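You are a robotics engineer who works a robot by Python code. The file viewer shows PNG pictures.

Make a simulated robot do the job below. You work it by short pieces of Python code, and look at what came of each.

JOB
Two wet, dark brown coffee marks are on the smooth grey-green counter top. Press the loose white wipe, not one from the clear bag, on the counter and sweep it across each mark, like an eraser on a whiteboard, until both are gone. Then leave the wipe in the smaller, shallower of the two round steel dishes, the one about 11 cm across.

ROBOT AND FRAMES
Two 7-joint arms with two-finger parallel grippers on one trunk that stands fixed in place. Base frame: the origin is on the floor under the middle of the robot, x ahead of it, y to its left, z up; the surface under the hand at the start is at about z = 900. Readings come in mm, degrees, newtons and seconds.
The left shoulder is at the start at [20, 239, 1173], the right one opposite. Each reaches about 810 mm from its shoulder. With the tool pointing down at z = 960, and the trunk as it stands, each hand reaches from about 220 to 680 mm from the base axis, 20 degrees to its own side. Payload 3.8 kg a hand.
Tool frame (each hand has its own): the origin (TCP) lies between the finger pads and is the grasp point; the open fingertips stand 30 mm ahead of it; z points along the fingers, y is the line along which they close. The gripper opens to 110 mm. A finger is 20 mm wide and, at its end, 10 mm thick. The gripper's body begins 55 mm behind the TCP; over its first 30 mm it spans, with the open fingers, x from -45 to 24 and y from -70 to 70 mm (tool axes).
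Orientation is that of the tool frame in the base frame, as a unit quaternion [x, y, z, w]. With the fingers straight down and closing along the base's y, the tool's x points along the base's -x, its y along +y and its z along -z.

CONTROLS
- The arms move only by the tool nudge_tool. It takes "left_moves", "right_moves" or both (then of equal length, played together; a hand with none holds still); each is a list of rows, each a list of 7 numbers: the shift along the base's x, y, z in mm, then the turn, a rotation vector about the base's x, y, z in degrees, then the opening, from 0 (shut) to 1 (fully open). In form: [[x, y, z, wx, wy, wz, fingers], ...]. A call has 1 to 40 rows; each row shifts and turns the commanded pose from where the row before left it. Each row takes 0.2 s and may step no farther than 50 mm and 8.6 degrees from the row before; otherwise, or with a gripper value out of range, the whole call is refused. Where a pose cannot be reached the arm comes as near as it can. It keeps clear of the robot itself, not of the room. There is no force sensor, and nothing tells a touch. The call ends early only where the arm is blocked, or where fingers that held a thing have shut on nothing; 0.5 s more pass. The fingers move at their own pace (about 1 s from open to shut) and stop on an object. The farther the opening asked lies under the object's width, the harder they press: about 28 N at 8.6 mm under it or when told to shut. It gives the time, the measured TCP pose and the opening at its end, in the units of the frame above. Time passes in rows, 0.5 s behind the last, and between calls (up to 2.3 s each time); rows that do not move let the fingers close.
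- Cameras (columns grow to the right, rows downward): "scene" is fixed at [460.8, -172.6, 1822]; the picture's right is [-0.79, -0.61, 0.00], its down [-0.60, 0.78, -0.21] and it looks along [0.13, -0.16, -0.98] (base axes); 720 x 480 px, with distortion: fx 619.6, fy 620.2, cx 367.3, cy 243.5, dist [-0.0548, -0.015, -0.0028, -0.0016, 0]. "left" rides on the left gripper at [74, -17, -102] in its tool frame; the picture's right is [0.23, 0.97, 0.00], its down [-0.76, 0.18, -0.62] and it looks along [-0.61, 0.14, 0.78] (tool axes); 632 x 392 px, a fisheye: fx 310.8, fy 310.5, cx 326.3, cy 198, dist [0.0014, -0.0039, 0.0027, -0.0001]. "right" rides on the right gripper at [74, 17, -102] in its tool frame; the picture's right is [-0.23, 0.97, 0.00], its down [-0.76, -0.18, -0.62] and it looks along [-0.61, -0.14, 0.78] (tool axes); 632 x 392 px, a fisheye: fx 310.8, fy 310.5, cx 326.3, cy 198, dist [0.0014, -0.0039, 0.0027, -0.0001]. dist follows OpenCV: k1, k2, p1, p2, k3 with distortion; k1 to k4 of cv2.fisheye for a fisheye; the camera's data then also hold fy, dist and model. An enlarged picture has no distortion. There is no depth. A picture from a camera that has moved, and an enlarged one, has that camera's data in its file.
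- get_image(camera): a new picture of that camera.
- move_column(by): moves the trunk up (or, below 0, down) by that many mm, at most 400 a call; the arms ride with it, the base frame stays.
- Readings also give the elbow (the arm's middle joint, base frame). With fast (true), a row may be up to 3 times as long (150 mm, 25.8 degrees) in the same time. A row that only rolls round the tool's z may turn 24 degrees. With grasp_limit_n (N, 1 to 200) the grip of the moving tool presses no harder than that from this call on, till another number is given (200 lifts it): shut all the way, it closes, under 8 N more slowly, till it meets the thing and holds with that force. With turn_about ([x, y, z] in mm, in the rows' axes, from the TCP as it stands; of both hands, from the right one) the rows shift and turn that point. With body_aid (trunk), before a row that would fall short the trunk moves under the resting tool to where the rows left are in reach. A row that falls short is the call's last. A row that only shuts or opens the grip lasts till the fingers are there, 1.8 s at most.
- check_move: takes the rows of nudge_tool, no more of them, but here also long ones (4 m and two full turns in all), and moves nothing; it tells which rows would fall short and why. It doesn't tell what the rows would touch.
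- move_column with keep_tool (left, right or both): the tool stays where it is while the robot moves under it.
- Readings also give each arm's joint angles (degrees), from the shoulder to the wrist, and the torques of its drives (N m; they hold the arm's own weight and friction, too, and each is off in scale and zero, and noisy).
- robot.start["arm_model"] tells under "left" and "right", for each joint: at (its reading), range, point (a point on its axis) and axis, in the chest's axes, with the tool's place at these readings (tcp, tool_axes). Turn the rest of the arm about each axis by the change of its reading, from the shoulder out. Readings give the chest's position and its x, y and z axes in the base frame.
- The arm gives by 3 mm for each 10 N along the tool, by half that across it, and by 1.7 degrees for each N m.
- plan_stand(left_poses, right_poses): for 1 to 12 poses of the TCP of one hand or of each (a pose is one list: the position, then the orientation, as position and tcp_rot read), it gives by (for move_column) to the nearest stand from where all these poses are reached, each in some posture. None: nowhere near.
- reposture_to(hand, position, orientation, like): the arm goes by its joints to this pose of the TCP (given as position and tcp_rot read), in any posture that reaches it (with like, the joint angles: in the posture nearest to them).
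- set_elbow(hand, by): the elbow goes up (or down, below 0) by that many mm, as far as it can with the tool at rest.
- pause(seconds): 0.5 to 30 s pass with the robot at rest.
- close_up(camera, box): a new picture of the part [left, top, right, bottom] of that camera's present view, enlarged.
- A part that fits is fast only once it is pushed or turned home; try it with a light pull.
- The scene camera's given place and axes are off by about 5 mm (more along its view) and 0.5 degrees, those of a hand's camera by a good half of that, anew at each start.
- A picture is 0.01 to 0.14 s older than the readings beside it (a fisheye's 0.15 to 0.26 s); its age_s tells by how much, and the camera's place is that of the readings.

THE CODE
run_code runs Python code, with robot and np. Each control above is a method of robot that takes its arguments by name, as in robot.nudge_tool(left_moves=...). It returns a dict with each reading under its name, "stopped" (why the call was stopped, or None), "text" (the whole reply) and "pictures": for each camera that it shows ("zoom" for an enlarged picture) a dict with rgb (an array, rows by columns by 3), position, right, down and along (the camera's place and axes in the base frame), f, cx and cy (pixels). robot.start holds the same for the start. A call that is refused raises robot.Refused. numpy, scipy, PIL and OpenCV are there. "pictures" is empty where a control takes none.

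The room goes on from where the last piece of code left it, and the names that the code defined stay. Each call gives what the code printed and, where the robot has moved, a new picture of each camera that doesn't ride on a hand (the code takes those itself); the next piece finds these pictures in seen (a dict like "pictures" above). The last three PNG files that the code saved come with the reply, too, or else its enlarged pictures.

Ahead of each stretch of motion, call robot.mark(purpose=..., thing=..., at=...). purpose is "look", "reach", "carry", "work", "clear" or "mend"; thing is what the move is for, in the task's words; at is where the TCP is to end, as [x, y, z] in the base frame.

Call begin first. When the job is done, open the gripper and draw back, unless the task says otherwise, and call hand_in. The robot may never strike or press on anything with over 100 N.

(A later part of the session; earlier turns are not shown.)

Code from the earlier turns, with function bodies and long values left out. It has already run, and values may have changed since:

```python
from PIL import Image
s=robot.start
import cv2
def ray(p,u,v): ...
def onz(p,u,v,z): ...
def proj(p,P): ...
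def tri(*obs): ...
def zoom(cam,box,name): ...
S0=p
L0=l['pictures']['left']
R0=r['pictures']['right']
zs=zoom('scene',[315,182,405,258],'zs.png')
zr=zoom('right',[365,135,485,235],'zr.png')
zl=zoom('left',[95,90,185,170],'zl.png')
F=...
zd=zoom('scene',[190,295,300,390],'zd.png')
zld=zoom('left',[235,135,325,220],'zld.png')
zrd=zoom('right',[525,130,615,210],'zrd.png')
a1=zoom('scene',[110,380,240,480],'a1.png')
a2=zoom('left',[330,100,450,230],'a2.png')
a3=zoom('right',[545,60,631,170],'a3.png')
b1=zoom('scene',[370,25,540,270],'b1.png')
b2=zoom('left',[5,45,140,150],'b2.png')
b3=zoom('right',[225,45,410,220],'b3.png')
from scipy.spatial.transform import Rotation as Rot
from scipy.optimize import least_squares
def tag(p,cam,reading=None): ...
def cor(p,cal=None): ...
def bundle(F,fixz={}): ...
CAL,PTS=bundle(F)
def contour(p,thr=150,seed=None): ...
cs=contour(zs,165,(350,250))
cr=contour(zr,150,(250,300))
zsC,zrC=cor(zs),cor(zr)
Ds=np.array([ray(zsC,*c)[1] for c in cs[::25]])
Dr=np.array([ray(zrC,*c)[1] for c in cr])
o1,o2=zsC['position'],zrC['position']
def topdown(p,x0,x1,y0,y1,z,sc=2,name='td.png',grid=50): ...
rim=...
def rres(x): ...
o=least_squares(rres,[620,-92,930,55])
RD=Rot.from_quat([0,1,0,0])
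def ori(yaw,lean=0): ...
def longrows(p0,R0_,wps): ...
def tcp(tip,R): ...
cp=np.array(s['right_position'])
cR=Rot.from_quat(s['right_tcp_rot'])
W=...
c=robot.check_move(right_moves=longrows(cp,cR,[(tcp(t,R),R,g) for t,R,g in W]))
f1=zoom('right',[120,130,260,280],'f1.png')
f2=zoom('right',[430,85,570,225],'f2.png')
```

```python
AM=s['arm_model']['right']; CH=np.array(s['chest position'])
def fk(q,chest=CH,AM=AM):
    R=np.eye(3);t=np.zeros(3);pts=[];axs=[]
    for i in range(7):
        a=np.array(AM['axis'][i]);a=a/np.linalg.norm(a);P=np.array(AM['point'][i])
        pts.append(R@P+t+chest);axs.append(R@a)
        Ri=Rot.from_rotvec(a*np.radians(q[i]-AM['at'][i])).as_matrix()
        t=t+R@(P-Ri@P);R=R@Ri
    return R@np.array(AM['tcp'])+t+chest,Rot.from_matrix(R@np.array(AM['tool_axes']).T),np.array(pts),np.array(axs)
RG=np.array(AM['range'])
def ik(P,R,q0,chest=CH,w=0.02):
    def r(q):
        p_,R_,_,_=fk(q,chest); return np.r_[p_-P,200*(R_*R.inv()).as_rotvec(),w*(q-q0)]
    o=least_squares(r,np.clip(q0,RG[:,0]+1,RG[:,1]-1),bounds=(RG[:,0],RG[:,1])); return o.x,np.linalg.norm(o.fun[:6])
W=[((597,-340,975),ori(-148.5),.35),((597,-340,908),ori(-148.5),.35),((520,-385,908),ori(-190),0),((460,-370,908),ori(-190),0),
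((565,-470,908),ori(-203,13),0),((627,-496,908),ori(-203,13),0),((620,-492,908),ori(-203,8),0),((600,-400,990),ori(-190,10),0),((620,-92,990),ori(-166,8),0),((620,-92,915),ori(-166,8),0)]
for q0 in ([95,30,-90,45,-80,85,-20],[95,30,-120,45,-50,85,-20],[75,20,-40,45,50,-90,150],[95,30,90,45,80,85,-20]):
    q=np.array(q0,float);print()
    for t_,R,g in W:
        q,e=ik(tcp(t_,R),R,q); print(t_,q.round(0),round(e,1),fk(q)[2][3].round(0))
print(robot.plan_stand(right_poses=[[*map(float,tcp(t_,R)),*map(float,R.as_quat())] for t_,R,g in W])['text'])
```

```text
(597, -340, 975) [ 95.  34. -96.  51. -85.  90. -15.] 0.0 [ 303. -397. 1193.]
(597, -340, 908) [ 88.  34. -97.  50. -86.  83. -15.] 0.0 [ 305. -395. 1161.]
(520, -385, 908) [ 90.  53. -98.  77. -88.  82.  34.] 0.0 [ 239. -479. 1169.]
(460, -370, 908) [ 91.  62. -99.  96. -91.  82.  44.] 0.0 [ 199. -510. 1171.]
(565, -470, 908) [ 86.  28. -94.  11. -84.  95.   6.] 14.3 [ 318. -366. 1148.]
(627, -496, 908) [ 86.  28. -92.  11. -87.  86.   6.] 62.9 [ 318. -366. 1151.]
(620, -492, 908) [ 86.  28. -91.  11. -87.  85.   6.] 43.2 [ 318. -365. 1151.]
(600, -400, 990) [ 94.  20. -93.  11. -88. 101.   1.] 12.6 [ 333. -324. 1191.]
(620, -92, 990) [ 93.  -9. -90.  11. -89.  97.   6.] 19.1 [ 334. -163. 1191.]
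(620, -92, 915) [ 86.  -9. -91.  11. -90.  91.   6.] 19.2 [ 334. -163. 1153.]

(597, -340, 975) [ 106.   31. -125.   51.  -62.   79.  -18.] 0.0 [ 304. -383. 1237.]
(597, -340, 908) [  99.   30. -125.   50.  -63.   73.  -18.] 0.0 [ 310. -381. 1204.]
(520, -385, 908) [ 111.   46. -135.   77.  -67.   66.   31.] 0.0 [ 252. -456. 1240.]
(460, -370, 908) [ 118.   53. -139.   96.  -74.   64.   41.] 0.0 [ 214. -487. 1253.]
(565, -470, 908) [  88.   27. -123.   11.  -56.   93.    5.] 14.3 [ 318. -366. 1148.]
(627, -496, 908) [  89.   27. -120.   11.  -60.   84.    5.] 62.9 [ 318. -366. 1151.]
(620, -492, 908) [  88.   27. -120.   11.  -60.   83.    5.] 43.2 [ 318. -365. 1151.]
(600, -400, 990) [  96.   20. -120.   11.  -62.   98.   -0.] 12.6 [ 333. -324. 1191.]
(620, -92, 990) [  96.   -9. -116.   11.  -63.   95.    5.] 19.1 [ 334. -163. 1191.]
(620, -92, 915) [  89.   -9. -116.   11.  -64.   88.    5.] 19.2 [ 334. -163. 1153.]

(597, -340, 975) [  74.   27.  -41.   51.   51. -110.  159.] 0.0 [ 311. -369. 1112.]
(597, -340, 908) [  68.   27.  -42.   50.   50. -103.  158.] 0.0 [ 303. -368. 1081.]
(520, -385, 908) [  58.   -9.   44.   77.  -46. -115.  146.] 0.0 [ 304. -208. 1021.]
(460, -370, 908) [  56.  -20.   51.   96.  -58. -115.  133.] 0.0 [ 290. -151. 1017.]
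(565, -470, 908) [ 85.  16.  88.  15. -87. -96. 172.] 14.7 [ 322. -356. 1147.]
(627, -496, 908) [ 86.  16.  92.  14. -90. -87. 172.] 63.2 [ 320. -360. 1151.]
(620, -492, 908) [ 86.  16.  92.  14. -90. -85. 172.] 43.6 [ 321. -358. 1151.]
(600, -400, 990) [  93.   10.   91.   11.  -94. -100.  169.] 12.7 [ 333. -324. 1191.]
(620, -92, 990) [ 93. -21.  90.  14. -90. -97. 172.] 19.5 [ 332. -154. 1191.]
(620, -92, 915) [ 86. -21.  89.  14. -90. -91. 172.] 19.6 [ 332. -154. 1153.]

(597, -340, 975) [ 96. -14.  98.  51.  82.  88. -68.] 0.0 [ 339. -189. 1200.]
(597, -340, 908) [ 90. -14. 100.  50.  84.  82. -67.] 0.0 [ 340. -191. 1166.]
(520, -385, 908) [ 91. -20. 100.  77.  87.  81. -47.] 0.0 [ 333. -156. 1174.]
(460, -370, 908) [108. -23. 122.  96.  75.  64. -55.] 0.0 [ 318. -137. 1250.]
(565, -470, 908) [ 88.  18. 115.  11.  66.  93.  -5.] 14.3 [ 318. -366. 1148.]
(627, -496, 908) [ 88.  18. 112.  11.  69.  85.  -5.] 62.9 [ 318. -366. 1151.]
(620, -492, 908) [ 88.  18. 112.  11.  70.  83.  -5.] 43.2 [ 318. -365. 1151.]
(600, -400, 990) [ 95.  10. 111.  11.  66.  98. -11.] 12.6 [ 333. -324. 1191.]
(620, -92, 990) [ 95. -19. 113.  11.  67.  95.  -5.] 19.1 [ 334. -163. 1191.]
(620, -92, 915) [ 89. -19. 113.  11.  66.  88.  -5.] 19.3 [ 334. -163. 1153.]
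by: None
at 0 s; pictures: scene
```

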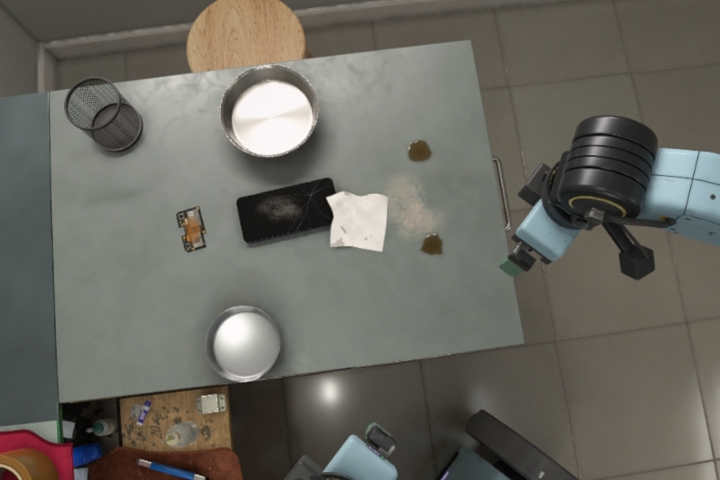

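```python
W=[((597,-340,975),ori(-148.5),.35),((597,-340,908),ori(-148.5),.35),((520,-385,908),ori(-190),0),((460,-370,908),ori(-190),0),
((565,-470,908),ori(-203,-13),0),((627,-496,908),ori(-203,-13),0),((620,-492,908),ori(-203,-9),0),((600,-400,990),ori(-190,-10),0),((620,-92,990),ori(-166,-8),0),((620,-92,915),ori(-166,-8),0)]
q=np.array([95,30,-90,45,-80,85,-20],float)
for t_,R,g in W:
    q,e=ik(tcp(t_,R),R,q); print(t_,q.round(0),round(e,1),fk(q)[2][3].round(0))
print(robot.plan_stand(right_poses=[[*map(float,tcp(t_,R)),*map(float,R.as_quat())] for t_,R,g in W])['text'])
qs=np.array(s['right_joint angles'])
for like in ([95,30,-90,45,-80,85,-20],[85,30,-60,45,-110,100,-20],[106,31,-125,51,-62,79,-18]):
    qe,e=ik(tcp(W[0][0],W[0][1]),W[0][1],np.array(like,float)); print(qe.round(0))
    for t in np.linspace(0,1,9):
        p_,R_,pts,_=fk(qs+(qe-qs)*t); print('  ',p_.round(0),R_.apply([0,0,1]).round(2),pts[3].round(0))
for dz in(-100,-150,-200,-250):
    q=qs.copy();print('dz',dz)
    for t_,R,g in W:
        q0=q.copy(); 
        if t_==W[0][0]: q0[6]=-20
        q,e=ik(tcp(t_,R),R,q0,CH+[0,0,dz]); print(t_,q.round(0),round(e,1))
```

```text
(597, -340, 975) [ 95.  34. -96.  51. -85.  90. -15.] 0.0 [ 303. -397. 1193.]
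(597, -340, 908) [ 88.  34. -97.  50. -86.  83. -15.] 0.0 [ 305. -395. 1161.]
(520, -385, 908) [ 90.  53. -98.  77. -88.  82.  34.] 0.0 [ 239. -479. 1169.]
(460, -370, 908) [ 91.  62. -99.  96. -91.  82.  44.] 0.0 [ 199. -510. 1171.]
(565, -470, 908) [ 89.  56. -98.  69. -95.  71.  38.] 0.0 [ 226. -490. 1165.]
(627, -496, 908) [ 86.  39. -94.  34. -90.  71.  18.] 0.0 [ 289. -419. 1153.]
(620, -492, 908) [ 86.  35. -94.  26. -88.  76.  14.] 0.0 [ 301. -401. 1152.]
(600, -400, 990) [ 95.  45. -94.  61. -91.  83.  26.] 0.0 [ 268. -447. 1195.]
(620, -92, 990) [ 94.  10. -92.  50. -89.  84.  26.] 0.0 [ 342. -266. 1197.]
(620, -92, 915) [ 88.  10. -95.  49. -92.  78.  26.] 0.0 [ 343. -266. 1159.]
by: None
[ 95.  34. -96.  51. -85.  90. -15.]
   [ 403. -424. 1146.] [ 0. -0. -1.] [ 113. -495. 1350.]
   [ 378. -519. 1132.] [ 0.09  0.1  -0.99] [  63. -532. 1306.]
   [ 358. -573. 1080.] [ 0.14  0.22 -0.97] [  39. -555. 1245.]
   [ 362. -582. 1011.] [ 0.15  0.34 -0.93] [  47. -563. 1181.]
   [ 392. -550.  948.] [ 0.11  0.44 -0.89] [  84. -555. 1129.]
   [ 441. -493.  912.] [ 0.03  0.48 -0.88] [ 142. -532. 1101.]
   [ 495. -429.  908.] [-0.05  0.42 -0.91] [ 206. -496. 1104.]
   [ 549. -375.  938.] [-0.07  0.25 -0.96] [ 264. -450. 1136.]
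   [ 597. -340. 1005.] [-0.  0. -1.] [ 303. -397. 1193.]
[  81.   32.  -62.   51. -111.  102.  -17.]
   [ 403. -424. 1146.] [ 0. -0. -1.] [ 113. -495. 1350.]
   [ 383. -519. 1142.] [ 0.1   0.05 -0.99] [  66. -532. 1306.]
   [ 364. -582. 1102.] [ 0.15  0.12 -0.98] [  43. -555. 1245.]
   [ 364. -605. 1040.] [ 0.16  0.21 -0.96] [  49. -563. 1181.]
   [ 390. -588.  978.] [ 0.13  0.29 -0.95] [  81. -555. 1125.]
   [ 437. -541.  937.] [ 0.07  0.34 -0.94] [ 134. -531. 1089.]
   [ 494. -476.  926.] [ 0.    0.31 -0.95] [ 198. -494. 1079.]
   [ 550. -406.  949.] [-0.03  0.2  -0.98] [ 259. -446. 1098.]
   [ 597. -340. 1005.] [-0.  0. -1.] [ 307. -388. 1141.]
[ 106.   31. -125.   51.  -62.   79.  -18.]
   [ 403. -424. 1146.] [ 0. -0. -1.] [ 113. -495. 1350.]
   [ 373. -518. 1120.] [ 0.08  0.15 -0.99] [  59. -534. 1303.]
   [ 353. -563. 1055.] [ 0.13  0.32 -0.94] [  36. -557. 1237.]
   [ 361. -554.  977.] [ 0.14  0.48 -0.87] [  50. -563. 1171.]
   [ 396. -503.  914.] [ 0.08  0.59 -0.81] [  95. -551. 1121.]
   [ 444. -435.  882.] [-0.03  0.61 -0.79] [ 159. -524. 1102.]
   [ 494. -374.  884.] [-0.11  0.51 -0.85] [ 225. -485. 1118.]
   [ 545. -342.  922.] [-0.12  0.3  -0.95] [ 278. -437. 1166.]
   [ 597. -340. 1005.] [ 0.  0. -1.] [ 304. -383. 1237.]
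dz -100
(597, -340, 975) [-66. 147.  62.  53. -66.  89. -16.] 12.3
(597, -340, 908) [-66. 147.  49.  59. -59.  76. -16.] 14.1
(520, -385, 908) [-55. 137.  38.  77. -58.  73.  27.] 0.0
(460, -370, 908) [-45. 130.  35.  95. -64.  71.  37.] 0.0
(565, -470, 908) [-56. 134.  36.  69. -65.  64.  33.] 0.0
(627, -496, 908) [-66. 147.  26.  41. -41.  64.  14.] 6.4
(620, -492, 908) [-66. 147.  27.  40. -41.  68.  13.] 11.3
(600, -400, 990) [-55. 147.  38.  54. -51.  75.  16.] 0.0
(620, -92, 990) [-66. 147.  74.  85. -76.  66.  36.] 91.6
(620, -92, 915) [-66. 147.  64.  89. -76.  55.  37.] 95.3
dz -150
(597, -340, 975) [-66. 147.  73.  50. -73.  97. -17.] 17.1
(597, -340, 908) [-66. 147.  58.  54. -64.  86. -16.] 11.8
(520, -385, 908) [-56. 134.  51.  74. -64.  85.  29.] 0.0
(460, -370, 908) [-48. 125.  49.  93. -67.  84.  39.] 0.0
(565, -470, 908) [-56. 131.  49.  67. -72.  75.  33.] 0.0
(627, -496, 908) [-66. 147.  37.  34. -49.  74.  13.] 4.4
(620, -492, 908) [-66. 147.  37.  33. -49.  77.  13.] 9.6
(600, -400, 990) [-56. 147.  49.  47. -59.  85.  15.] 0.0
(620, -92, 990) [-66. 147.  81.  82. -77.  72.  35.] 94.9
(620, -92, 915) [-66. 147.  71.  86. -76.  63.  36.] 91.6
dz -200
(597, -340, 975) [-66. 147.  84.  48. -80. 104. -16.] 27.0
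(597, -340, 908) [-66. 147.  69.  50. -70.  94. -17.] 14.9
(520, -385, 908) [-58. 133.  64.  70. -69.  95.  29.] 0.0
(460, -370, 908) [-52. 124.  64.  89. -70.  96.  40.] 0.0
(565, -470, 908) [-59. 131.  62.  62. -78.  85.  32.] 0.0
(627, -496, 908) [-66. 147.  51.  28. -62.  82.  13.] 7.8
(620, -492, 908) [-66. 147.  52.  28. -62.  86.  13.] 13.3
(600, -400, 990) [-66. 147.  88.  38. -89. 102.  15.] 3.3
(620, -92, 990) [-66. 147.  88.  80. -78.  77.  34.] 102.6
(620, -92, 915) [-66. 147.  78.  84. -77.  69.  35.] 92.7
dz -250
(597, -340, 975) [-64. 147.  90.  47. -84. 107. -17.] 41.6
(597, -340, 908) [-66. 147.  80.  48. -78. 101. -17.] 23.1
(520, -385, 908) [-61. 135.  77.  63. -75. 106.  28.] 0.0
(460, -370, 908) [-57. 126.  78.  84. -72. 107.  40.] 0.0
(565, -470, 908) [-61. 133.  74.  55. -84.  95.  29.] 0.0
(627, -496, 908) [-66. 147.  70.  24. -79.  90.  12.] 16.1
(620, -492, 908) [-66. 147.  71.  24. -79.  93.  12.] 21.7
(600, -400, 990) [-62. 147.  90.  38. -90. 104.  15.] 19.2
(620, -92, 990) [-63. 147.  90.  78. -77.  80.  33.] 114.1
(620, -92, 915) [-66. 147.  84.  81. -78.  75.  35.] 98.3
at 0 s; pictures: scene
```

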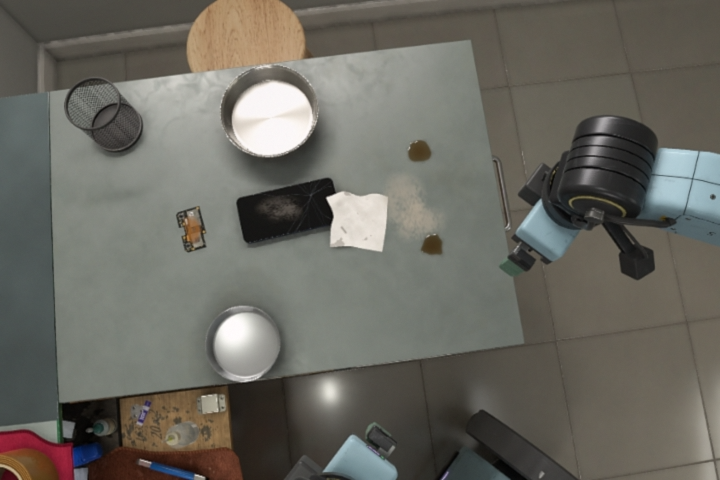

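```python
def ps(t_,R): return robot.plan_stand(right_poses=[[*map(float,tcp(t_,R)),*map(float,R.as_quat())]])['text']
for t_,R,g in W: print(t_,ps(t_,R))
for ln in (10,12,14,16,18,20): print(ln,ps((627,-496,908),ori(-203,-ln)),ps((615,-490,908),ori(-203,-ln)),ps((620,-92,915),ori(-166,-ln)))
for zt in (1050,1080,1120):
  for like in ([95,30,-90,45,-80,85,-20],[85,30,-60,45,-110,100,-20],[75,20,-35,45,-140,110,-20]):
    qe,e=ik(np.array([597,-340,zt]),W[0][1],np.array(like,float))
    pa=np.array([fk(qs+(qe-qs)*t)[0] for t in np.linspace(0,1,21)])
    d=pa[-1]-pa[0]; d/=np.linalg.norm(d)
    print(zt,qe.round(0),pa[:,2].min().round(0),np.linalg.norm(np.cross(pa-pa[0],d),axis=1).max().round(0))
```

```text
(597, -340, 975) by: 0.0
(597, -340, 908) by: 0.0
(520, -385, 908) by: 0.0
(460, -370, 908) by: 0.0
(565, -470, 908) by: 0.0
(627, -496, 908) by: None
(620, -492, 908) by: None
(600, -400, 990) by: 0.0
(620, -92, 990) by: 0.0
(620, -92, 915) by: 0.0
10 by: None by: None by: 0.0
12 by: None by: None by: 0.0
14 by: None by: None by: 0.0
16 by: None by: 0.0 by: 0.0
18 by: None by: 0.0 by: 0.0
20 by: 0.0 by: 0.0 by: 0.0
1050 [ 99.  33. -95.  49. -84.  94. -16.] 929.0 223.0
1050 [  86.   31.  -62.   49. -110.  107.  -17.] 949.0 227.0
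1050 [  78.   25.  -37.   49. -133.  115.  -23.] 957.0 238.0
1080 [101.  32. -95.  47. -84.  97. -17.] 940.0 219.0
1080 [  89.   30.  -62.   47. -110.  109.  -18.] 962.0 223.0
1080 [  83.   26.  -44.   47. -127.  115.  -22.] 969.0 230.0
1120 [105.  29. -95.  41. -83. 102. -19.] 952.0 215.0
1120 [  94.   27.  -62.   41. -111.  112.  -21.] 975.0 218.0
1120 [  91.   26.  -52.   41. -120.  115.  -22.] 980.0 221.0
at 0 s; pictures: scene
```

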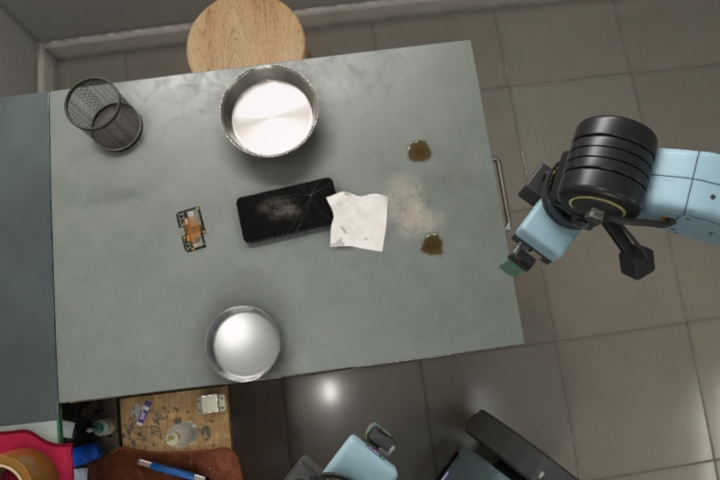

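```python
RG0=ori(-148.5)
robot.mark(purpose='reach',thing='loose white wipe',at=[596,-341,938])
def show(o):
    print({k:o[k] for k in o if k.startswith('right') or k in('time','stopped','chest position')})
try:
    o=robot.reposture_to(hand='right',position=[596,-341,1060],orientation=[float(v) for v in RG0.as_quat()],like=[92,32,-78,49,-97,100,-17]); show(o)
    R1=tag(robot.get_image(camera='right')['pictures']['right'],'right',o); Image.fromarray(R1['rgb']).save('r1.png')
except robot.Refused as e: print('refused',e)
```

```text
{'stopped': None, 'time': 4.3, 'right_position': [596.4, -341.7, 1060.9], 'right_tcp_rot': [0.963, 0.271, 0.001, -0.002], 'right_opening': 110.0, 'right_joint angles': [92.5, 32.9, -77.5, 48.5, -97.5, 101.7, -16.5], 'right_joint torques': [24.75, -0.11, 4.46, 0.54, 0.01, 0.07, -0.1], 'right_elbow': [306.0, -384.9, 1194.0], 'chest position': [0.2, -1.5, 1174.2]}
at 4 s; pictures: scene, r1.png
```

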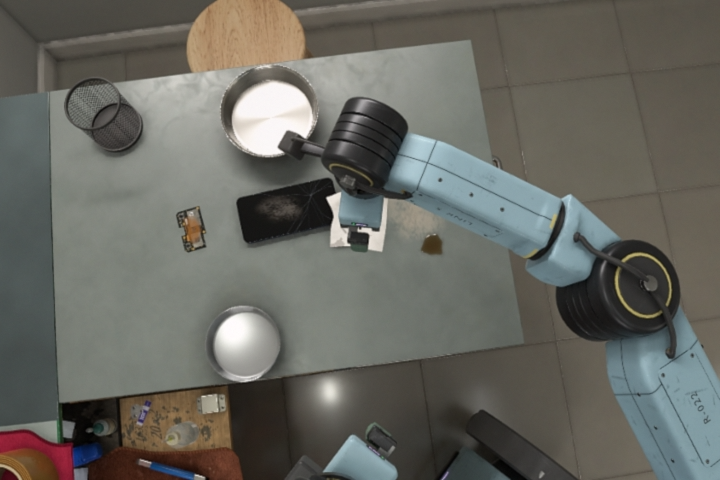

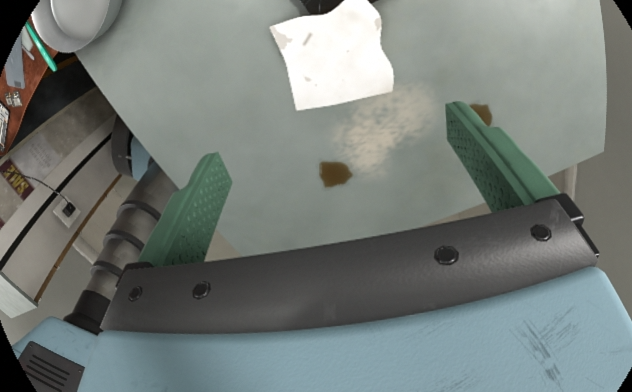

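```python
o1=o
z1=tag(zoom('right',[265,0,400,118],'z1.png'),'right',o)
for k in('A','B','C','D','s1','s2','s3','s4','s5','d1','d2','s6','s7'): print(k,proj(cor(z1),PTS[k]).round(0))
z1b=tag(zoom('right',[300,140,370,205],'z1b.png'),'right',o)
z1c=tag(zoom('right',[570,125,625,180],'z1c.png'),'right',o); print(proj(cor(z1c),PTS['c1']))
```

```text
A [382.  47.]
B [520. 551.]
C [134. 636.]
D [ -0. 247.]
s1 [338. 376.]
s2 [209. 529.]
s3 [319. 508.]
s4 [467. 411.]
s5 [308. 578.]
d1 [179. 293.]
d2 [152. 349.]
s6 [266. 329.]
s7 [193. 369.]
[267.49879545 367.94272285]
at 4 s; pictures: z1.png, z1b.png, z1c.png
```

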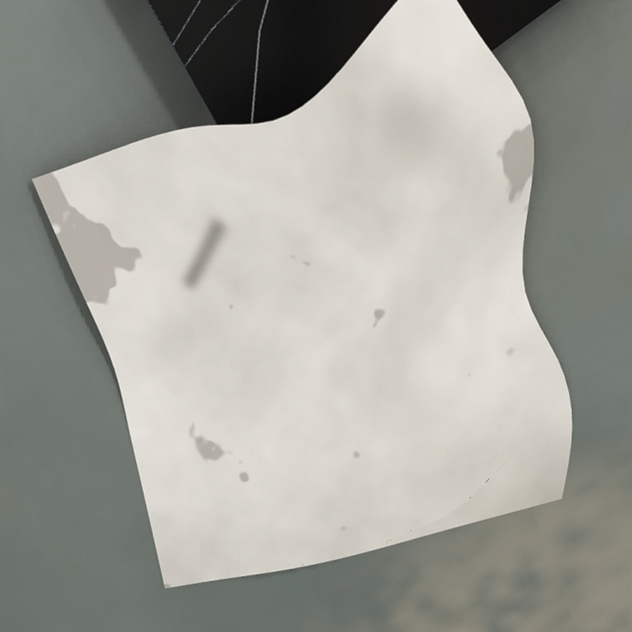

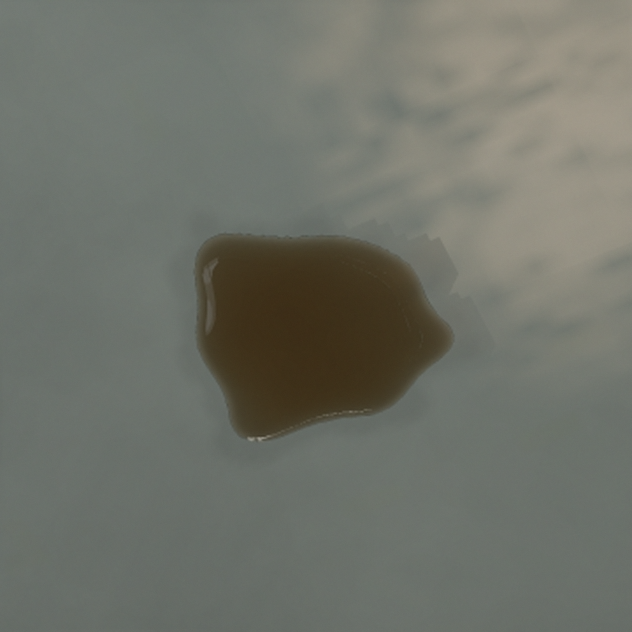

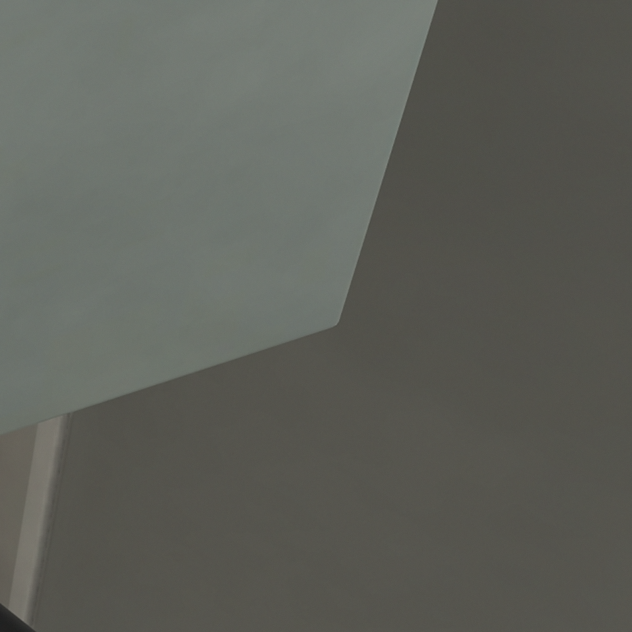

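```python
for k,uv in {'B':(562,498),'C':(165,587),'D':(32,179),'s1':(379,314),'s2':(244,477),'s3':(356,454),'s4':(510,352),'s5':(343,528),'d1':(218,223),'d2':(190,284),'s6':(306,263),'s7':(231,306)}.items(): F[k].append((z1,*uv))
F['c1'].append((z1c,338,324))
CAL,PTS=bundle(F)
cp=np.array(o['right_position']);cR=Rot.from_quat(o['right_tcp_rot'])
for ln in (10,13,16):
    W=[((600,-343,902),ori(-148.5),.35),((520,-385,902),ori(-190),0),((460,-370,902),ori(-190),0),
    ((570,-475,902),ori(-203,-ln),0),((630,-500,902),ori(-203,-ln),0),((600,-400,990),ori(-190,-10),0),((625,-92,990),ori(-166,-8),0),((625,-92,910),ori(-166,-8),0)]
    print(ln,robot.check_move(right_moves=longrows(cp,cR,[(tcp(t,R),R,g) for t,R,g in W]))['text'])
```

```text
cost 7.967931898512251 158
[[ 0.08 -1.64  7.49  0.46  0.19  0.12]
 [-2.11  1.62  2.83  0.1  -0.07 -0.1 ]
 [-3.33 -3.61 -1.78  0.07 -0.33  0.09]]
A [ 669.2 -337.8  914.8] [1.  0.7 3.4]
B [ 597.1 -398.3  904.5] [0.6 0.4 3.2]
C [ 551.9 -324.6  904.4] [0.5 0.5 3.2]
D [ 618.6 -282.4  905.4] [0.8 0.8 3.3]
s1 [ 617.8 -349.4  905.5] [0.7 0.5 3.2]
s2 [ 580.5 -333.9  905.5] [0.5 0.5 3.2]
s3 [ 592.  -354.4  905.2] [0.6 0.5 3.2]
s4 [ 619.7 -375.9  905.7] [0.7 0.5 3.2]
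s5 [ 577.  -357.2  905.3] [0.5 0.4 3.2]
d1 [ 623.3 -316.   910.9] [0.7 0.7 3.3]
d2 [ 612.1 -313.8  909.6] [0.7 0.7 3.2]
s6 [ 622.1 -333.1  909.2] [0.7 0.6 3.3]
s7 [ 610.8 -322.   908.9] [0.7 0.6 3.2]
k1 [634.5  26.7 703.7] [2.4 2.9 6.8]
k2 [623.8  38.6 701.9] [2.4 3.  6.9]
k3 [652.   67.  706.8] [2.6 3.2 6.7]
nt [643.6 110.4 844.8] [2.2 3.3 4.4]
k4 [748.8 138.6 700.6] [3.4 3.8 6.8]
k5 [737.2 147.  703.5] [3.3 3.9 6.8]
sd [590.1 220.5 708. ] [2.8 5.  6.6]
gl [762.6 189.5 792.5] [3.8 4.5 5.5]
c1 [ 651.2 -694.1  903.5] [1.3 2.7 3.6]
c2 [ 299.9 -342.6  904.1] [1.8 3.4 6.5]
crack [ 690.5 -326.3  912.9] [1.1 0.8 3.4]
10 right hand would fall short: row 5 (row 5: the arm is stretched; short by 5.0 mm and 0.0 degrees; another posture of the arm reaches the last pose; with body_aid the robot looks for a place from which the rows are in reach)
13 every row is in reach
16 every row is in reach
at 4 s; pictures: scene
```

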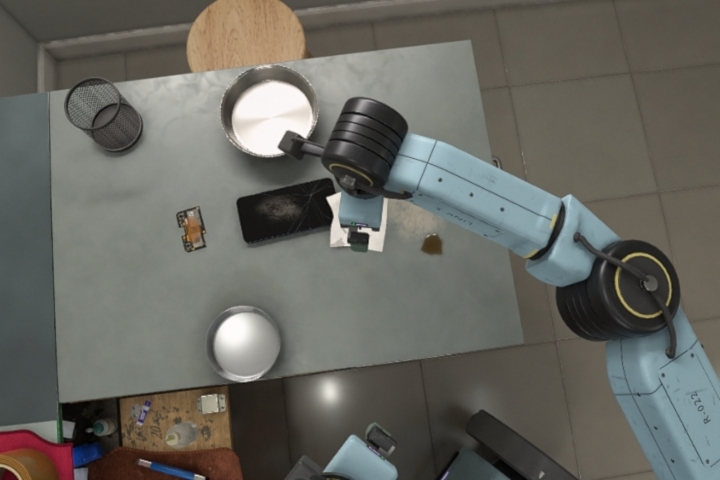

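```python
tag(f1,'right',s);tag(f2,'right',s)
Rs=Rot.from_quat(s['right_tcp_rot']);Ps=np.array(s['right_position'])
TIP=[(f1,471,119,(10,-55,30)),(f1,531,229,(-10,-55,30)),(f2,63,194,(10,55,30)),(f2,59,306,(-10,55,30))]
for q,u,v,T in TIP:
    for qq in (q,cor(q)):
        o_,d=ray(qq,u,v); o_=Rs.inv().apply(o_-Ps); d=Rs.inv().apply(d); print(T,(o_+d*(30-o_[2])/d[2]).round(1),end=' ')
    print()
def bundle(F,fixz={},tipw=1.0):
    keys=list(F); X0=np.array([tri(*F[k])[0] for k in keys])
    def res(x):
        cal={'scene':x[:6],'left':x[6:12],'right':x[12:18]}; X=x[18:].reshape(-1,3); r=[]
        for k,P in zip(keys,X):
            for p,u,v in F[k]:
                r+=list((proj(cor(p,cal),P)-[u,v])/2.5)
            if k in fixz: r.append((P[2]-fixz[k])/0.5)
        for q,u,v,T in TIP:
            o_,d=ray(cor(q,cal),u,v); o_=Rs.inv().apply(o_-Ps); d=Rs.inv().apply(d); r+=list(((o_+d*(30-o_[2])/d[2])-T)[:2]/tipw)
        r+=list(x[:6]/[5,5,8,.5,.5,.5])+list(x[6:12]/[3,3,3,.3,.3,.3])+list(x[12:18]/[3,3,3,.3,.3,.3])
        return np.array(r)
    o=least_squares(res,np.r_[np.zeros(18),X0.ravel()])
    cov=np.linalg.inv(o.jac.T@o.jac); sd=np.sqrt(np.diag(cov))
    x=o.x; print('cost',o.cost,len(o.fun)); print(x[:18].reshape(3,6).round(2))
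    for k,P,e in zip(keys,x[18:].reshape(-1,3),sd[18:].reshape(-1,3)):
        if k[0] in 'ABCDsc': print(k,P.round(1),e.round(1))
    return {'scene':x[:6],'left':x[6:12],'right':x[12:18]},dict(zip(keys,x[18:].reshape(-1,3)))
CAL,PTS=bundle(F)
topdown(z1,530,690,-420,-260,903,4,'td1.png',20)
topdown(b1,450,700,-540,-260,902,3,'td2.png',20);
```

```text
(10, -55, 30) [ 11.9 -53.4  30. ] (10, -55, 30) [  6.8 -58.4  30. ] 
(-10, -55, 30) [ -7.7 -53.1  30. ] (-10, -55, 30) [-13.1 -58.3  30. ] 
(10, 55, 30) [12.2 61.1 30. ] (10, 55, 30) [ 7.1 57.9 30. ] 
(-10, 55, 30) [-6.9 60.9 30. ] (-10, 55, 30) [-12.4  57.8  30. ] 
cost 9.75540000324356 166
[[-0.86 -1.57  6.06  0.52  0.17  0.08]
 [-2.08  2.28  5.74 -0.01  0.08 -0.08]
 [-3.52 -4.17  3.57 -0.03 -0.25  0.08]]
A [ 669.6 -337.7  908.5] [1.  0.7 2.5]
B [ 597.  -398.3  898.5] [0.5 0.5 2. ]
C [ 551.7 -324.4  898.4] [0.5 0.5 1.8]
D [ 618.6 -282.1  899.4] [0.6 0.7 2.1]
s1 [ 617.8 -349.2  899.5] [0.5 0.5 2. ]
s2 [ 580.4 -333.8  899.5] [0.5 0.5 1.9]
s3 [ 592.  -354.3  899.2] [0.5 0.4 1.9]
s4 [ 619.7 -375.8  899.6] [0.5 0.5 2. ]
s5 [ 576.9 -357.1  899.3] [0.5 0.4 1.9]
s6 [ 622.1 -332.9  903.2] [0.5 0.5 2.1]
s7 [ 610.8 -321.8  902.9] [0.5 0.5 2.1]
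sd [590.8 224.8 699.8] [2.7 5.  6. ]
c1 [ 651.3 -695.6  897.2] [1.1 3.7 3.2]
c2 [ 298.6 -341.9  899.6] [2.4 5.5 9.9]
crack [ 691.  -326.2  906.5] [1.1 0.8 2.6]
at 4 s; pictures: td1.png, td2.png
```

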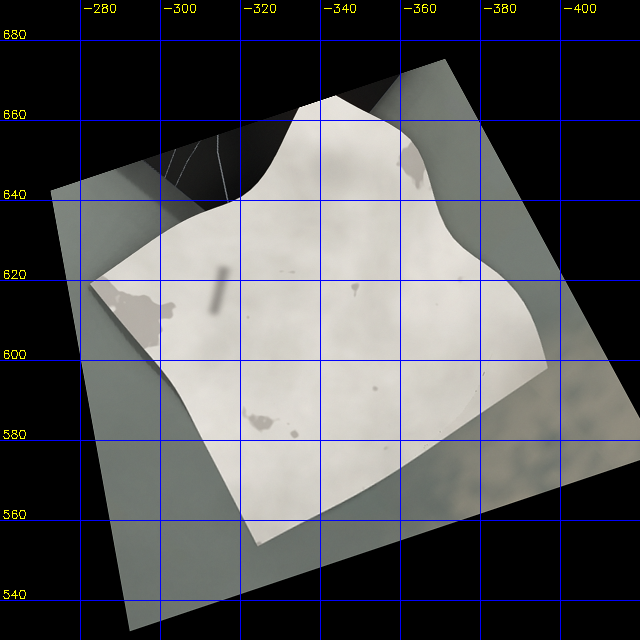

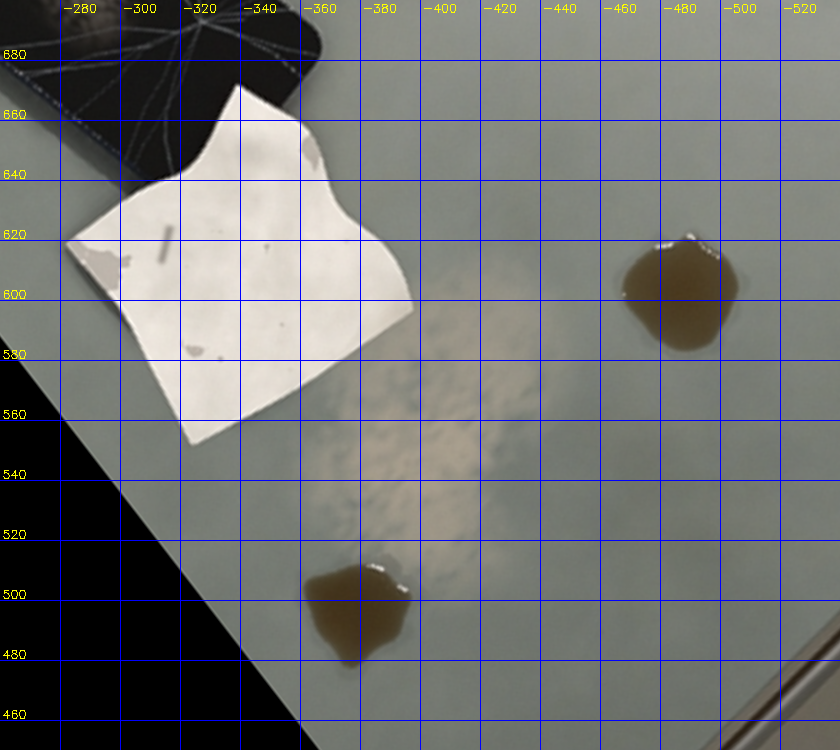

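```python
from scipy.spatial.transform import Slerp
CMD={'p':np.array([596,-341,1060.]),'R':RG0,'g':1.0}
def seg(P,R,g,n,ease=True,start=None):
    p0,R0_,g0=start or (CMD['p'],CMD['R'],CMD['g']); out=[]
    dv=(R*R0_.inv()).as_rotvec()
    for i in range(1,n+1):
        t=i/n; e=(t*t*(3-2*t)) if ease else t
        out.append((p0+(np.array(P,float)-p0)*e,Rot.from_rotvec(dv*e)*R0_,g0+(g-g0)*e))
    return out
LOG=[]
def play(poses,check=False,**kw):
    rows=longrows(CMD['p'],CMD['R'],poses)
    a=np.array(rows); assert len(rows)<=40 and np.linalg.norm(a[:,:3],axis=1).max()<=50 and np.linalg.norm(a[:,3:6],axis=1).max()<=8.6,(len(rows),np.linalg.norm(a[:,:3],axis=1).max(),np.linalg.norm(a[:,3:6],axis=1).max())
    if check: print(robot.check_move(right_moves=rows)['text']); return
    o=robot.nudge_tool(right_moves=rows,**kw)
    CMD.update(p=np.array(poses[-1][0],float),R=poses[-1][1],g=poses[-1][2])
    show(o); print('meas-cmd',(np.array(o['right_position'])-CMD['p']).round(1),np.degrees((Rot.from_quat(o['right_tcp_rot'])*CMD['R'].inv()).as_rotvec()).round(2))
    if o['stopped']: print(o['text'])
    LOG.append(o); return o
def hand(o,name):
    q=tag(robot.get_image(camera='right')['pictures']['right'],'right',o); Image.fromarray(q['rgb']).save(name); return q
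robot.mark(purpose='reach',thing='loose white wipe',at=[603,-343,930])
o=play(seg([603,-343,938],RG0,40/110,7))
R2=hand(o,'r2.png'); o2=o
z2=tag(zoom('right',[210,50,460,270],'z2.png'),'right',o)
for k in('A','B','C','D','s1','s2','s3','s4','s5','d1','d2','s6','s7'): print(k,proj(cor(z2),PTS[k]).round(0))
```

```text
{'stopped': None, 'time': 6.2, 'right_position': [602.9, -343.1, 938.0], 'right_tcp_rot': [0.962, 0.273, 0.001, 0.001], 'right_opening': 40.5, 'right_joint angles': [81.4, 31.7, -79.3, 45.9, -99.7, 89.2, -18.1], 'right_joint torques': [25.0, 2.06, 4.11, 0.76, -0.01, 0.08, -0.05], 'right_elbow': [306.9, -382.6, 1136.7], "right joints allow a turn about the tool's z of": [190.0, -150.0], 'chest position': [0.3, -1.3, 1174.2]}
meas-cmd [-0.1 -0.1  0. ] [-0.08 -0.14  0.19]
A [421. -73.]
B [513. 370.]
C [175. 432.]
D [ 30. 125.]
s1 [358. 234.]
s2 [239. 357.]
s3 [337. 340.]
s4 [476. 264.]
s5 [326. 392.]
d1 [207. 167.]
d2 [183. 216.]
s6 [291. 198.]
s7 [222. 232.]
at 6 s; pictures: scene, r2.png, z2.png
```

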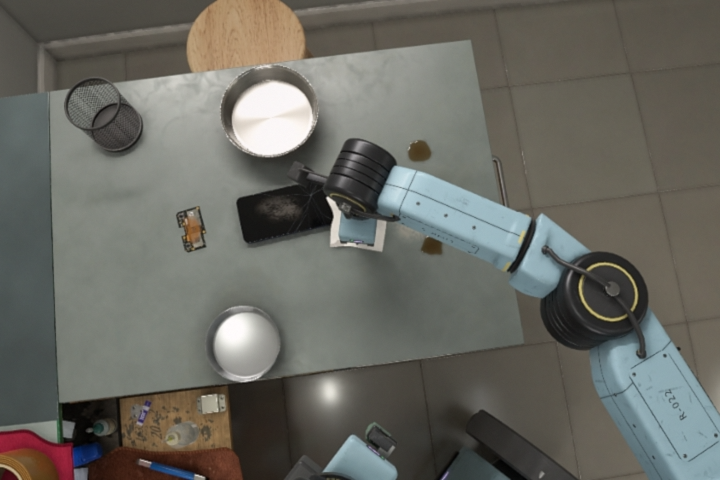

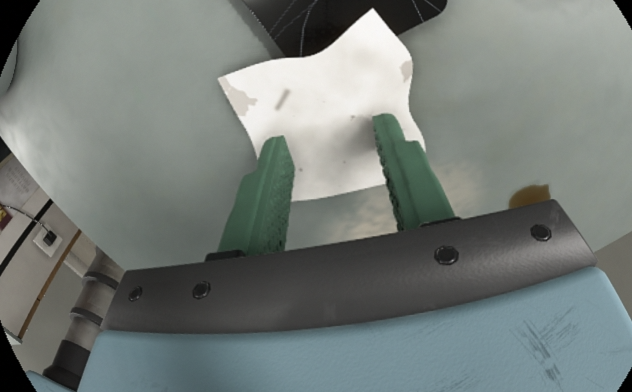

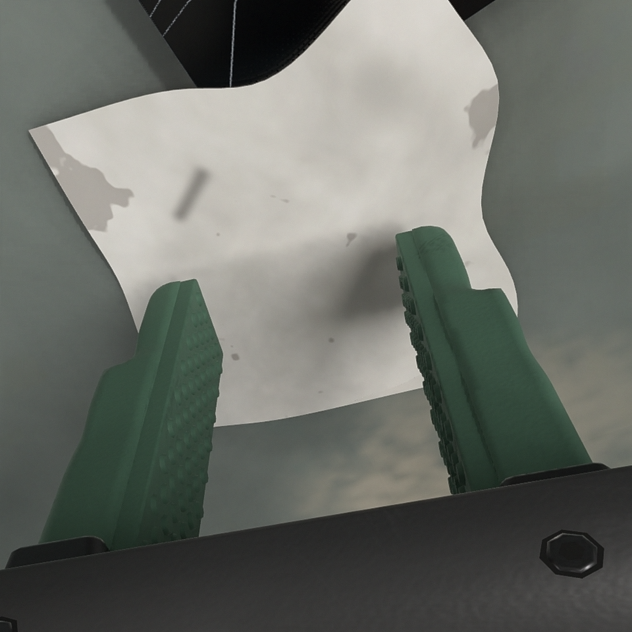

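```python
o=play(seg([603,-343,928.5],RG0,40/110,4))
z3=tag(zoom('right',[210,50,460,270],'z3.png'),'right',o)
```

```text
{'stopped': None, 'time': 7.3, 'right_position': [602.9, -342.0, 930.4], 'right_tcp_rot': [0.962, 0.273, 0.001, 0.0], 'right_opening': 40.5, 'right_joint angles': [80.8, 31.5, -79.3, 45.4, -99.7, 88.5, -18.3], 'right_joint torques': [21.79, 0.97, 3.55, 0.43, 0.07, 0.03, -0.09], 'right_elbow': [303.9, -382.0, 1131.8], "right joints allow a turn about the tool's z of": [190.0, -150.0], 'chest position': [-0.1, -1.2, 1174.2]}
meas-cmd [-0.1  1.   1.9] [ 0.03 -0.11  0.19]
at 7 s; pictures: scene, z3.png
```

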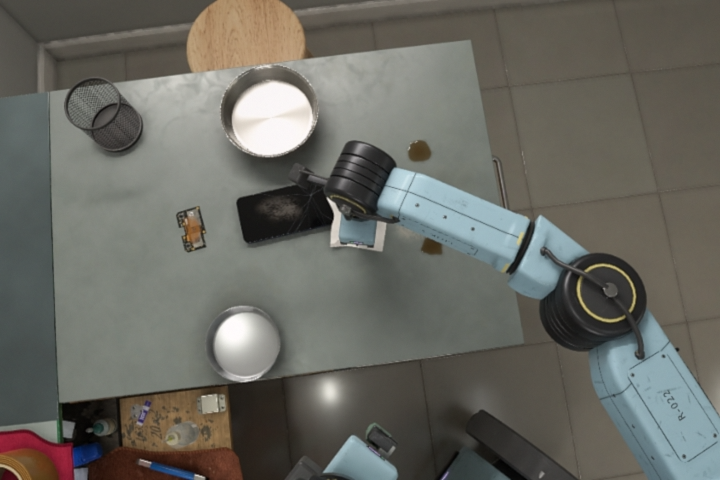

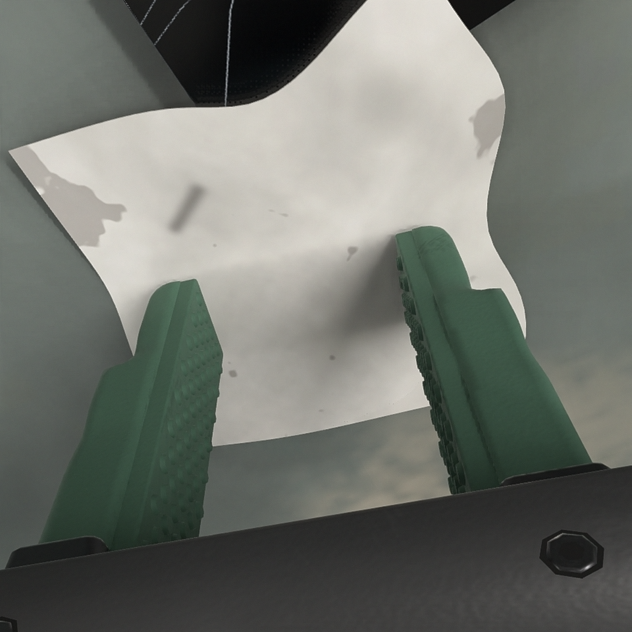

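```python
o=play(seg(CMD['p'],RG0,0.0,5,ease=False)+[(CMD['p'],RG0,0.0)])
R4=hand(o,'r4.png')
z4=tag(zoom('right',[210,50,460,270],'z4.png'),'right',o)
```

```text
{'stopped': None, 'time': 9.7, 'right_position': [602.8, -341.9, 930.4], 'right_tcp_rot': [0.962, 0.272, 0.001, 0.0], 'right_opening': 9.2, 'right_joint angles': [80.8, 31.5, -79.3, 45.4, -99.7, 88.6, -18.2], 'right_joint torques': [21.79, 1.34, 3.57, 0.45, 0.05, -0.02, -0.1], 'right_elbow': [308.3, -382.7, 1132.3], "right joints allow a turn about the tool's z of": [190.0, -150.0], 'chest position': [-0.1, -1.2, 1174.2]}
meas-cmd [-0.2  1.1  1.9] [ 0.03 -0.11  0.08]
at 10 s; pictures: scene, r4.png, z4.png
```

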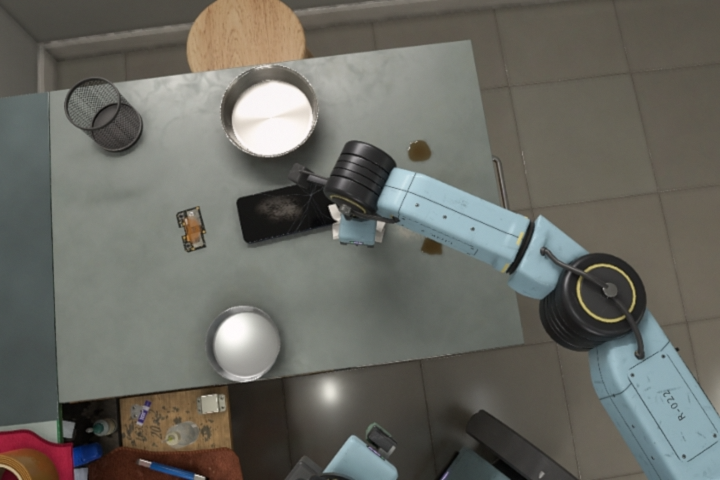

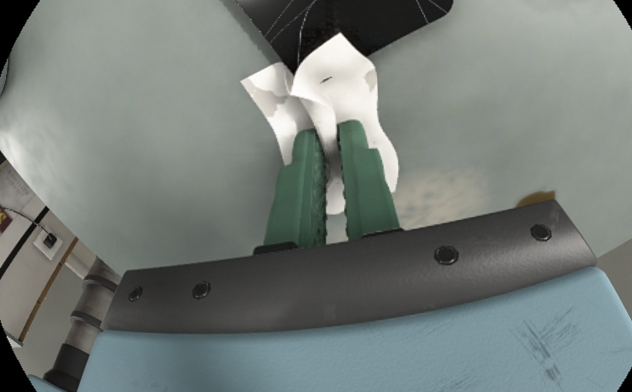

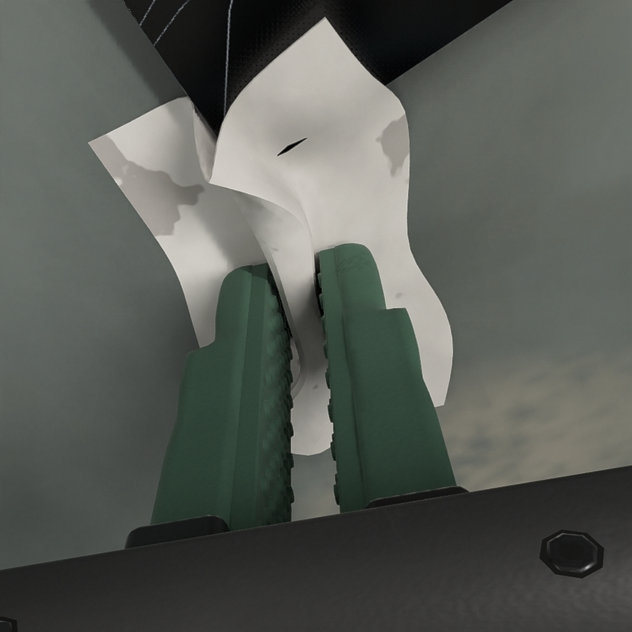

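```python
g=robot.get_image(camera='right'); print(g['text'])
z4b=tag(zoom('right',[280,95,390,225],'z4b.png'),'right',o)
for k,uv in {'D':(28,130),'s1':(351,237),'s2':(235,356),'s3':(331,340),'s5':(321,391),'d1':(203,172),'d2':(179,218),'s6':(286,201),'s7':(218,234)}.items(): F[k].append((z2,*uv))
CAL,PTS=bundle(F,tipw=2)
def blob(p,seed,z=900):
    g=p['rgb'].astype(int); m=((g[...,0]-g[...,2]>25)&(g[...,0]<135)).astype(np.uint8)
    n,lab=cv2.connectedComponents(m); m=(lab==lab[seed[1],seed[0]]).astype(np.uint8)
    c=max(cv2.findContours(m,cv2.RETR_EXTERNAL,cv2.CHAIN_APPROX_NONE)[0],key=len)[:,0,:]
    pc=cor(p); P=np.array([onz(pc,u,v,z) for u,v in c]); (x,y),r=cv2.minEnclosingCircle(P[:,:2].astype(np.float32)); return np.array([x,y]),r,P
MA=blob(b1,(289,249));MB=blob(b1,(313,432));MB2=blob(z1b,(300,330))
print(MA[:2],MB[:2],MB2[:2])
```

```text
taken
cost 11.94494688990341 184
[[-0.92 -1.17  6.79  0.48  0.15  0.14]
 [-2.05  2.    5.12  0.05  0.09 -0.22]
 [-2.09 -2.02  1.86  0.4  -0.45  0.02]]
A [ 669.8 -337.6  910.2] [1.  0.8 2. ]
B [ 597.6 -398.4  899.8] [0.5 0.5 1.6]
C [ 551.9 -324.5  899.7] [0.5 0.4 1.5]
D [ 618.8 -282.   900.8] [0.7 0.6 1.5]
s1 [ 618.2 -349.1  900.8] [0.5 0.5 1.5]
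s2 [ 580.8 -333.8  900.6] [0.5 0.5 1.4]
s3 [ 592.4 -354.2  900.4] [0.5 0.5 1.4]
s4 [ 620.2 -375.8  900.9] [0.6 0.5 1.6]
s5 [ 577.3 -357.1  900.4] [0.5 0.4 1.4]
s6 [ 622.5 -332.9  904.6] [0.6 0.5 1.5]
s7 [ 611.2 -321.8  904. ] [0.6 0.5 1.5]
sd [592.4 227.5 693.9] [3.  4.8 5.5]
c1 [ 652.2 -696.2  896.9] [1.1 3.6 3.1]
c2 [ 299.2 -342.1  901.7] [2.2 5.5 9.8]
crack [ 691.2 -326.   908.3] [1.1 0.8 2. ]
(array([ 603.39691162, -487.75704956]), 18.587596893310547) (array([ 497.43252563, -379.21960449]), 17.694805145263672) (array([ 497.32434082, -379.60324097]), 18.33267593383789)
at 10 s; pictures: z4b.png
```

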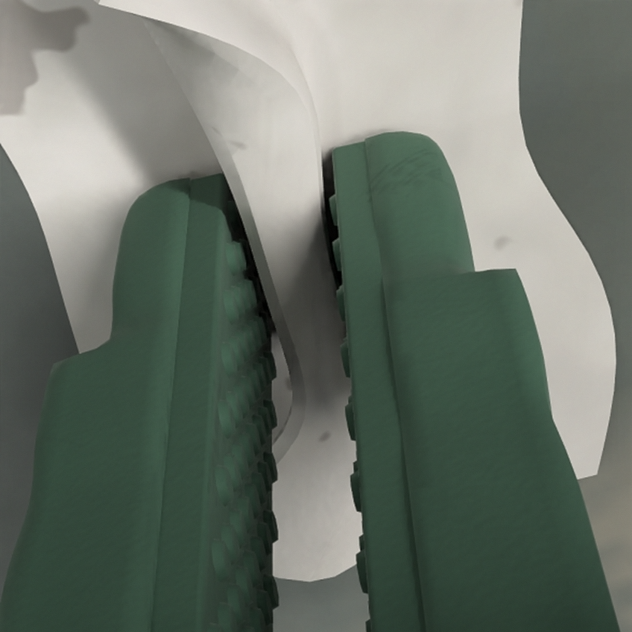

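```python
RB=ori(-203); er=np.array([np.cos(np.radians(-23)),np.sin(np.radians(-23)),0]); et=np.array([-er[1],er[0],0]); ez=np.array([0,0,1.])
cB=np.array([497.4,-379.4,0]); cA=np.array([603.4,-487.7,0])
st=cB+42*et-14*er+932*ez
robot.mark(purpose='carry',thing='loose white wipe to the near coffee mark',at=[float(v) for v in st])
ps_=seg(st,RB,0.0,11)
zz=[934,936,936.5,936.5,936.5,936.5,936.5,936,935,933.5,932]
ps_=[(np.array([P[0],P[1],z_]),R,g) for (P,R,g),z_ in zip(ps_,zz)]
o=play(ps_)
R5=hand(o,'r5.png')
z5=tag(zoom('right',[210,40,480,270],'z5.png'),'right',o)
```

```text
{'stopped': None, 'time': 12.2, 'right_position': [501.3, -335.2, 933.1], 'right_tcp_rot': [0.98, -0.198, 0.001, 0.001], 'right_opening': 9.2, 'right_joint angles': [74.6, 51.7, -76.1, 86.3, -99.7, 91.0, 56.1], 'right_joint torques': [19.72, 3.21, 5.75, 0.49, 0.09, 0.05, -0.12], 'right_elbow': [237.3, -475.9, 1122.5], "right joints allow a turn about the tool's z of": [110.0, -220.0], 'chest position': [0.2, -1.3, 1174.2]}
meas-cmd [0.4 0.1 1.1] [-0.14 -0.09  0.16]
at 12 s; pictures: scene, r5.png, z5.png
```

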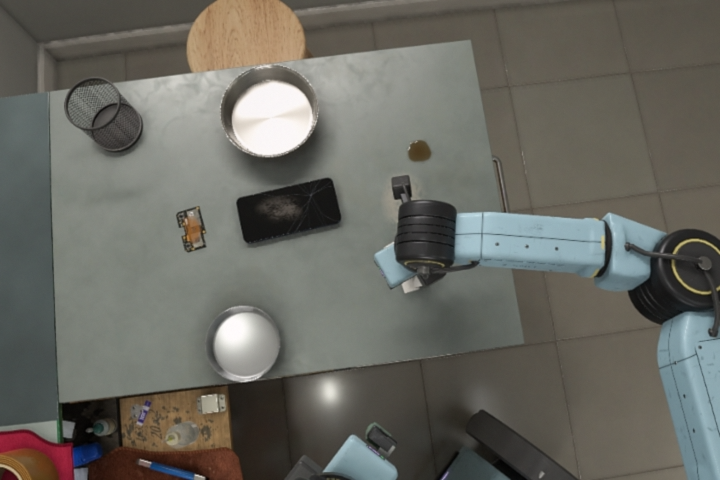

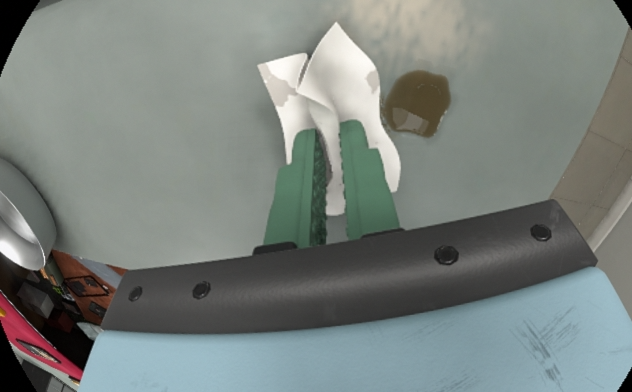

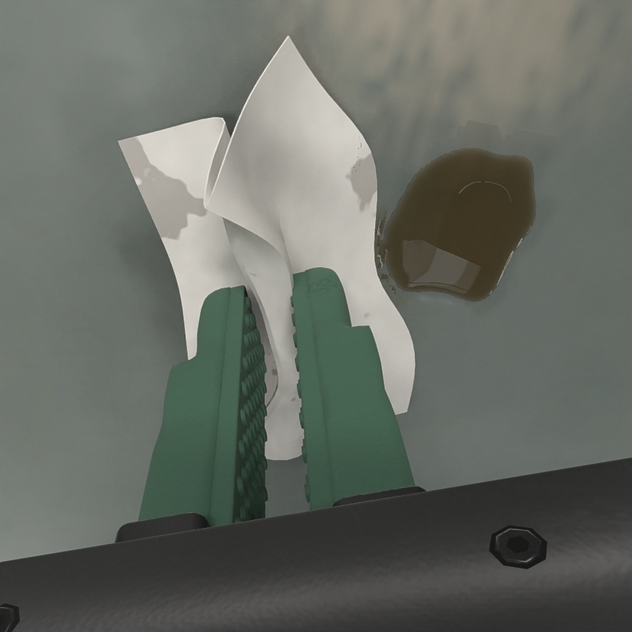

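```python
def strokes(pts,R,ns):
    out=[];cur=(CMD['p'],CMD['R'],CMD['g'])
    for P,n in zip(pts,ns):
        out+=seg(P,R,0.0,n,start=cur); cur=out[-1]
    return out
zw=927.3
pts=[cB+40*et-14*er,cB-32*et-14*er,cB-34*et,cB+32*et,cB+34*et+14*er,cB-55*et+14*er]
pts=[P+zw*ez for P in pts]
robot.mark(purpose='work',thing='wipe away the near coffee mark',at=[float(v) for v in pts[-1]])
o=play(strokes(pts,RB,[2,6,1,6,1,7]))
R6=hand(o,'r6.png')
z6=tag(zoom('right',[140,40,420,270],'z6.png'),'right',o)
```

```text
{'stopped': None, 'time': 17.1, 'right_position': [489.5, -434.9, 930.1], 'right_tcp_rot': [0.98, -0.2, 0.003, -0.001], 'right_opening': 9.2, 'right_joint angles': [74.6, 60.6, -76.5, 80.8, -97.4, 88.6, 42.6], 'right_joint torques': [14.39, 4.68, 4.36, 0.39, -0.16, 0.11, -0.09], 'right_elbow': [201.8, -506.9, 1129.2], "right joints allow a turn about the tool's z of": [130.0, -210.0], 'chest position': [-0.2, 0.7, 1173.0]}
meas-cmd [0.7 0.6 2.8] [ 0.04 -0.36 -0.07]
at 17 s; pictures: scene, r6.png, z6.png
```

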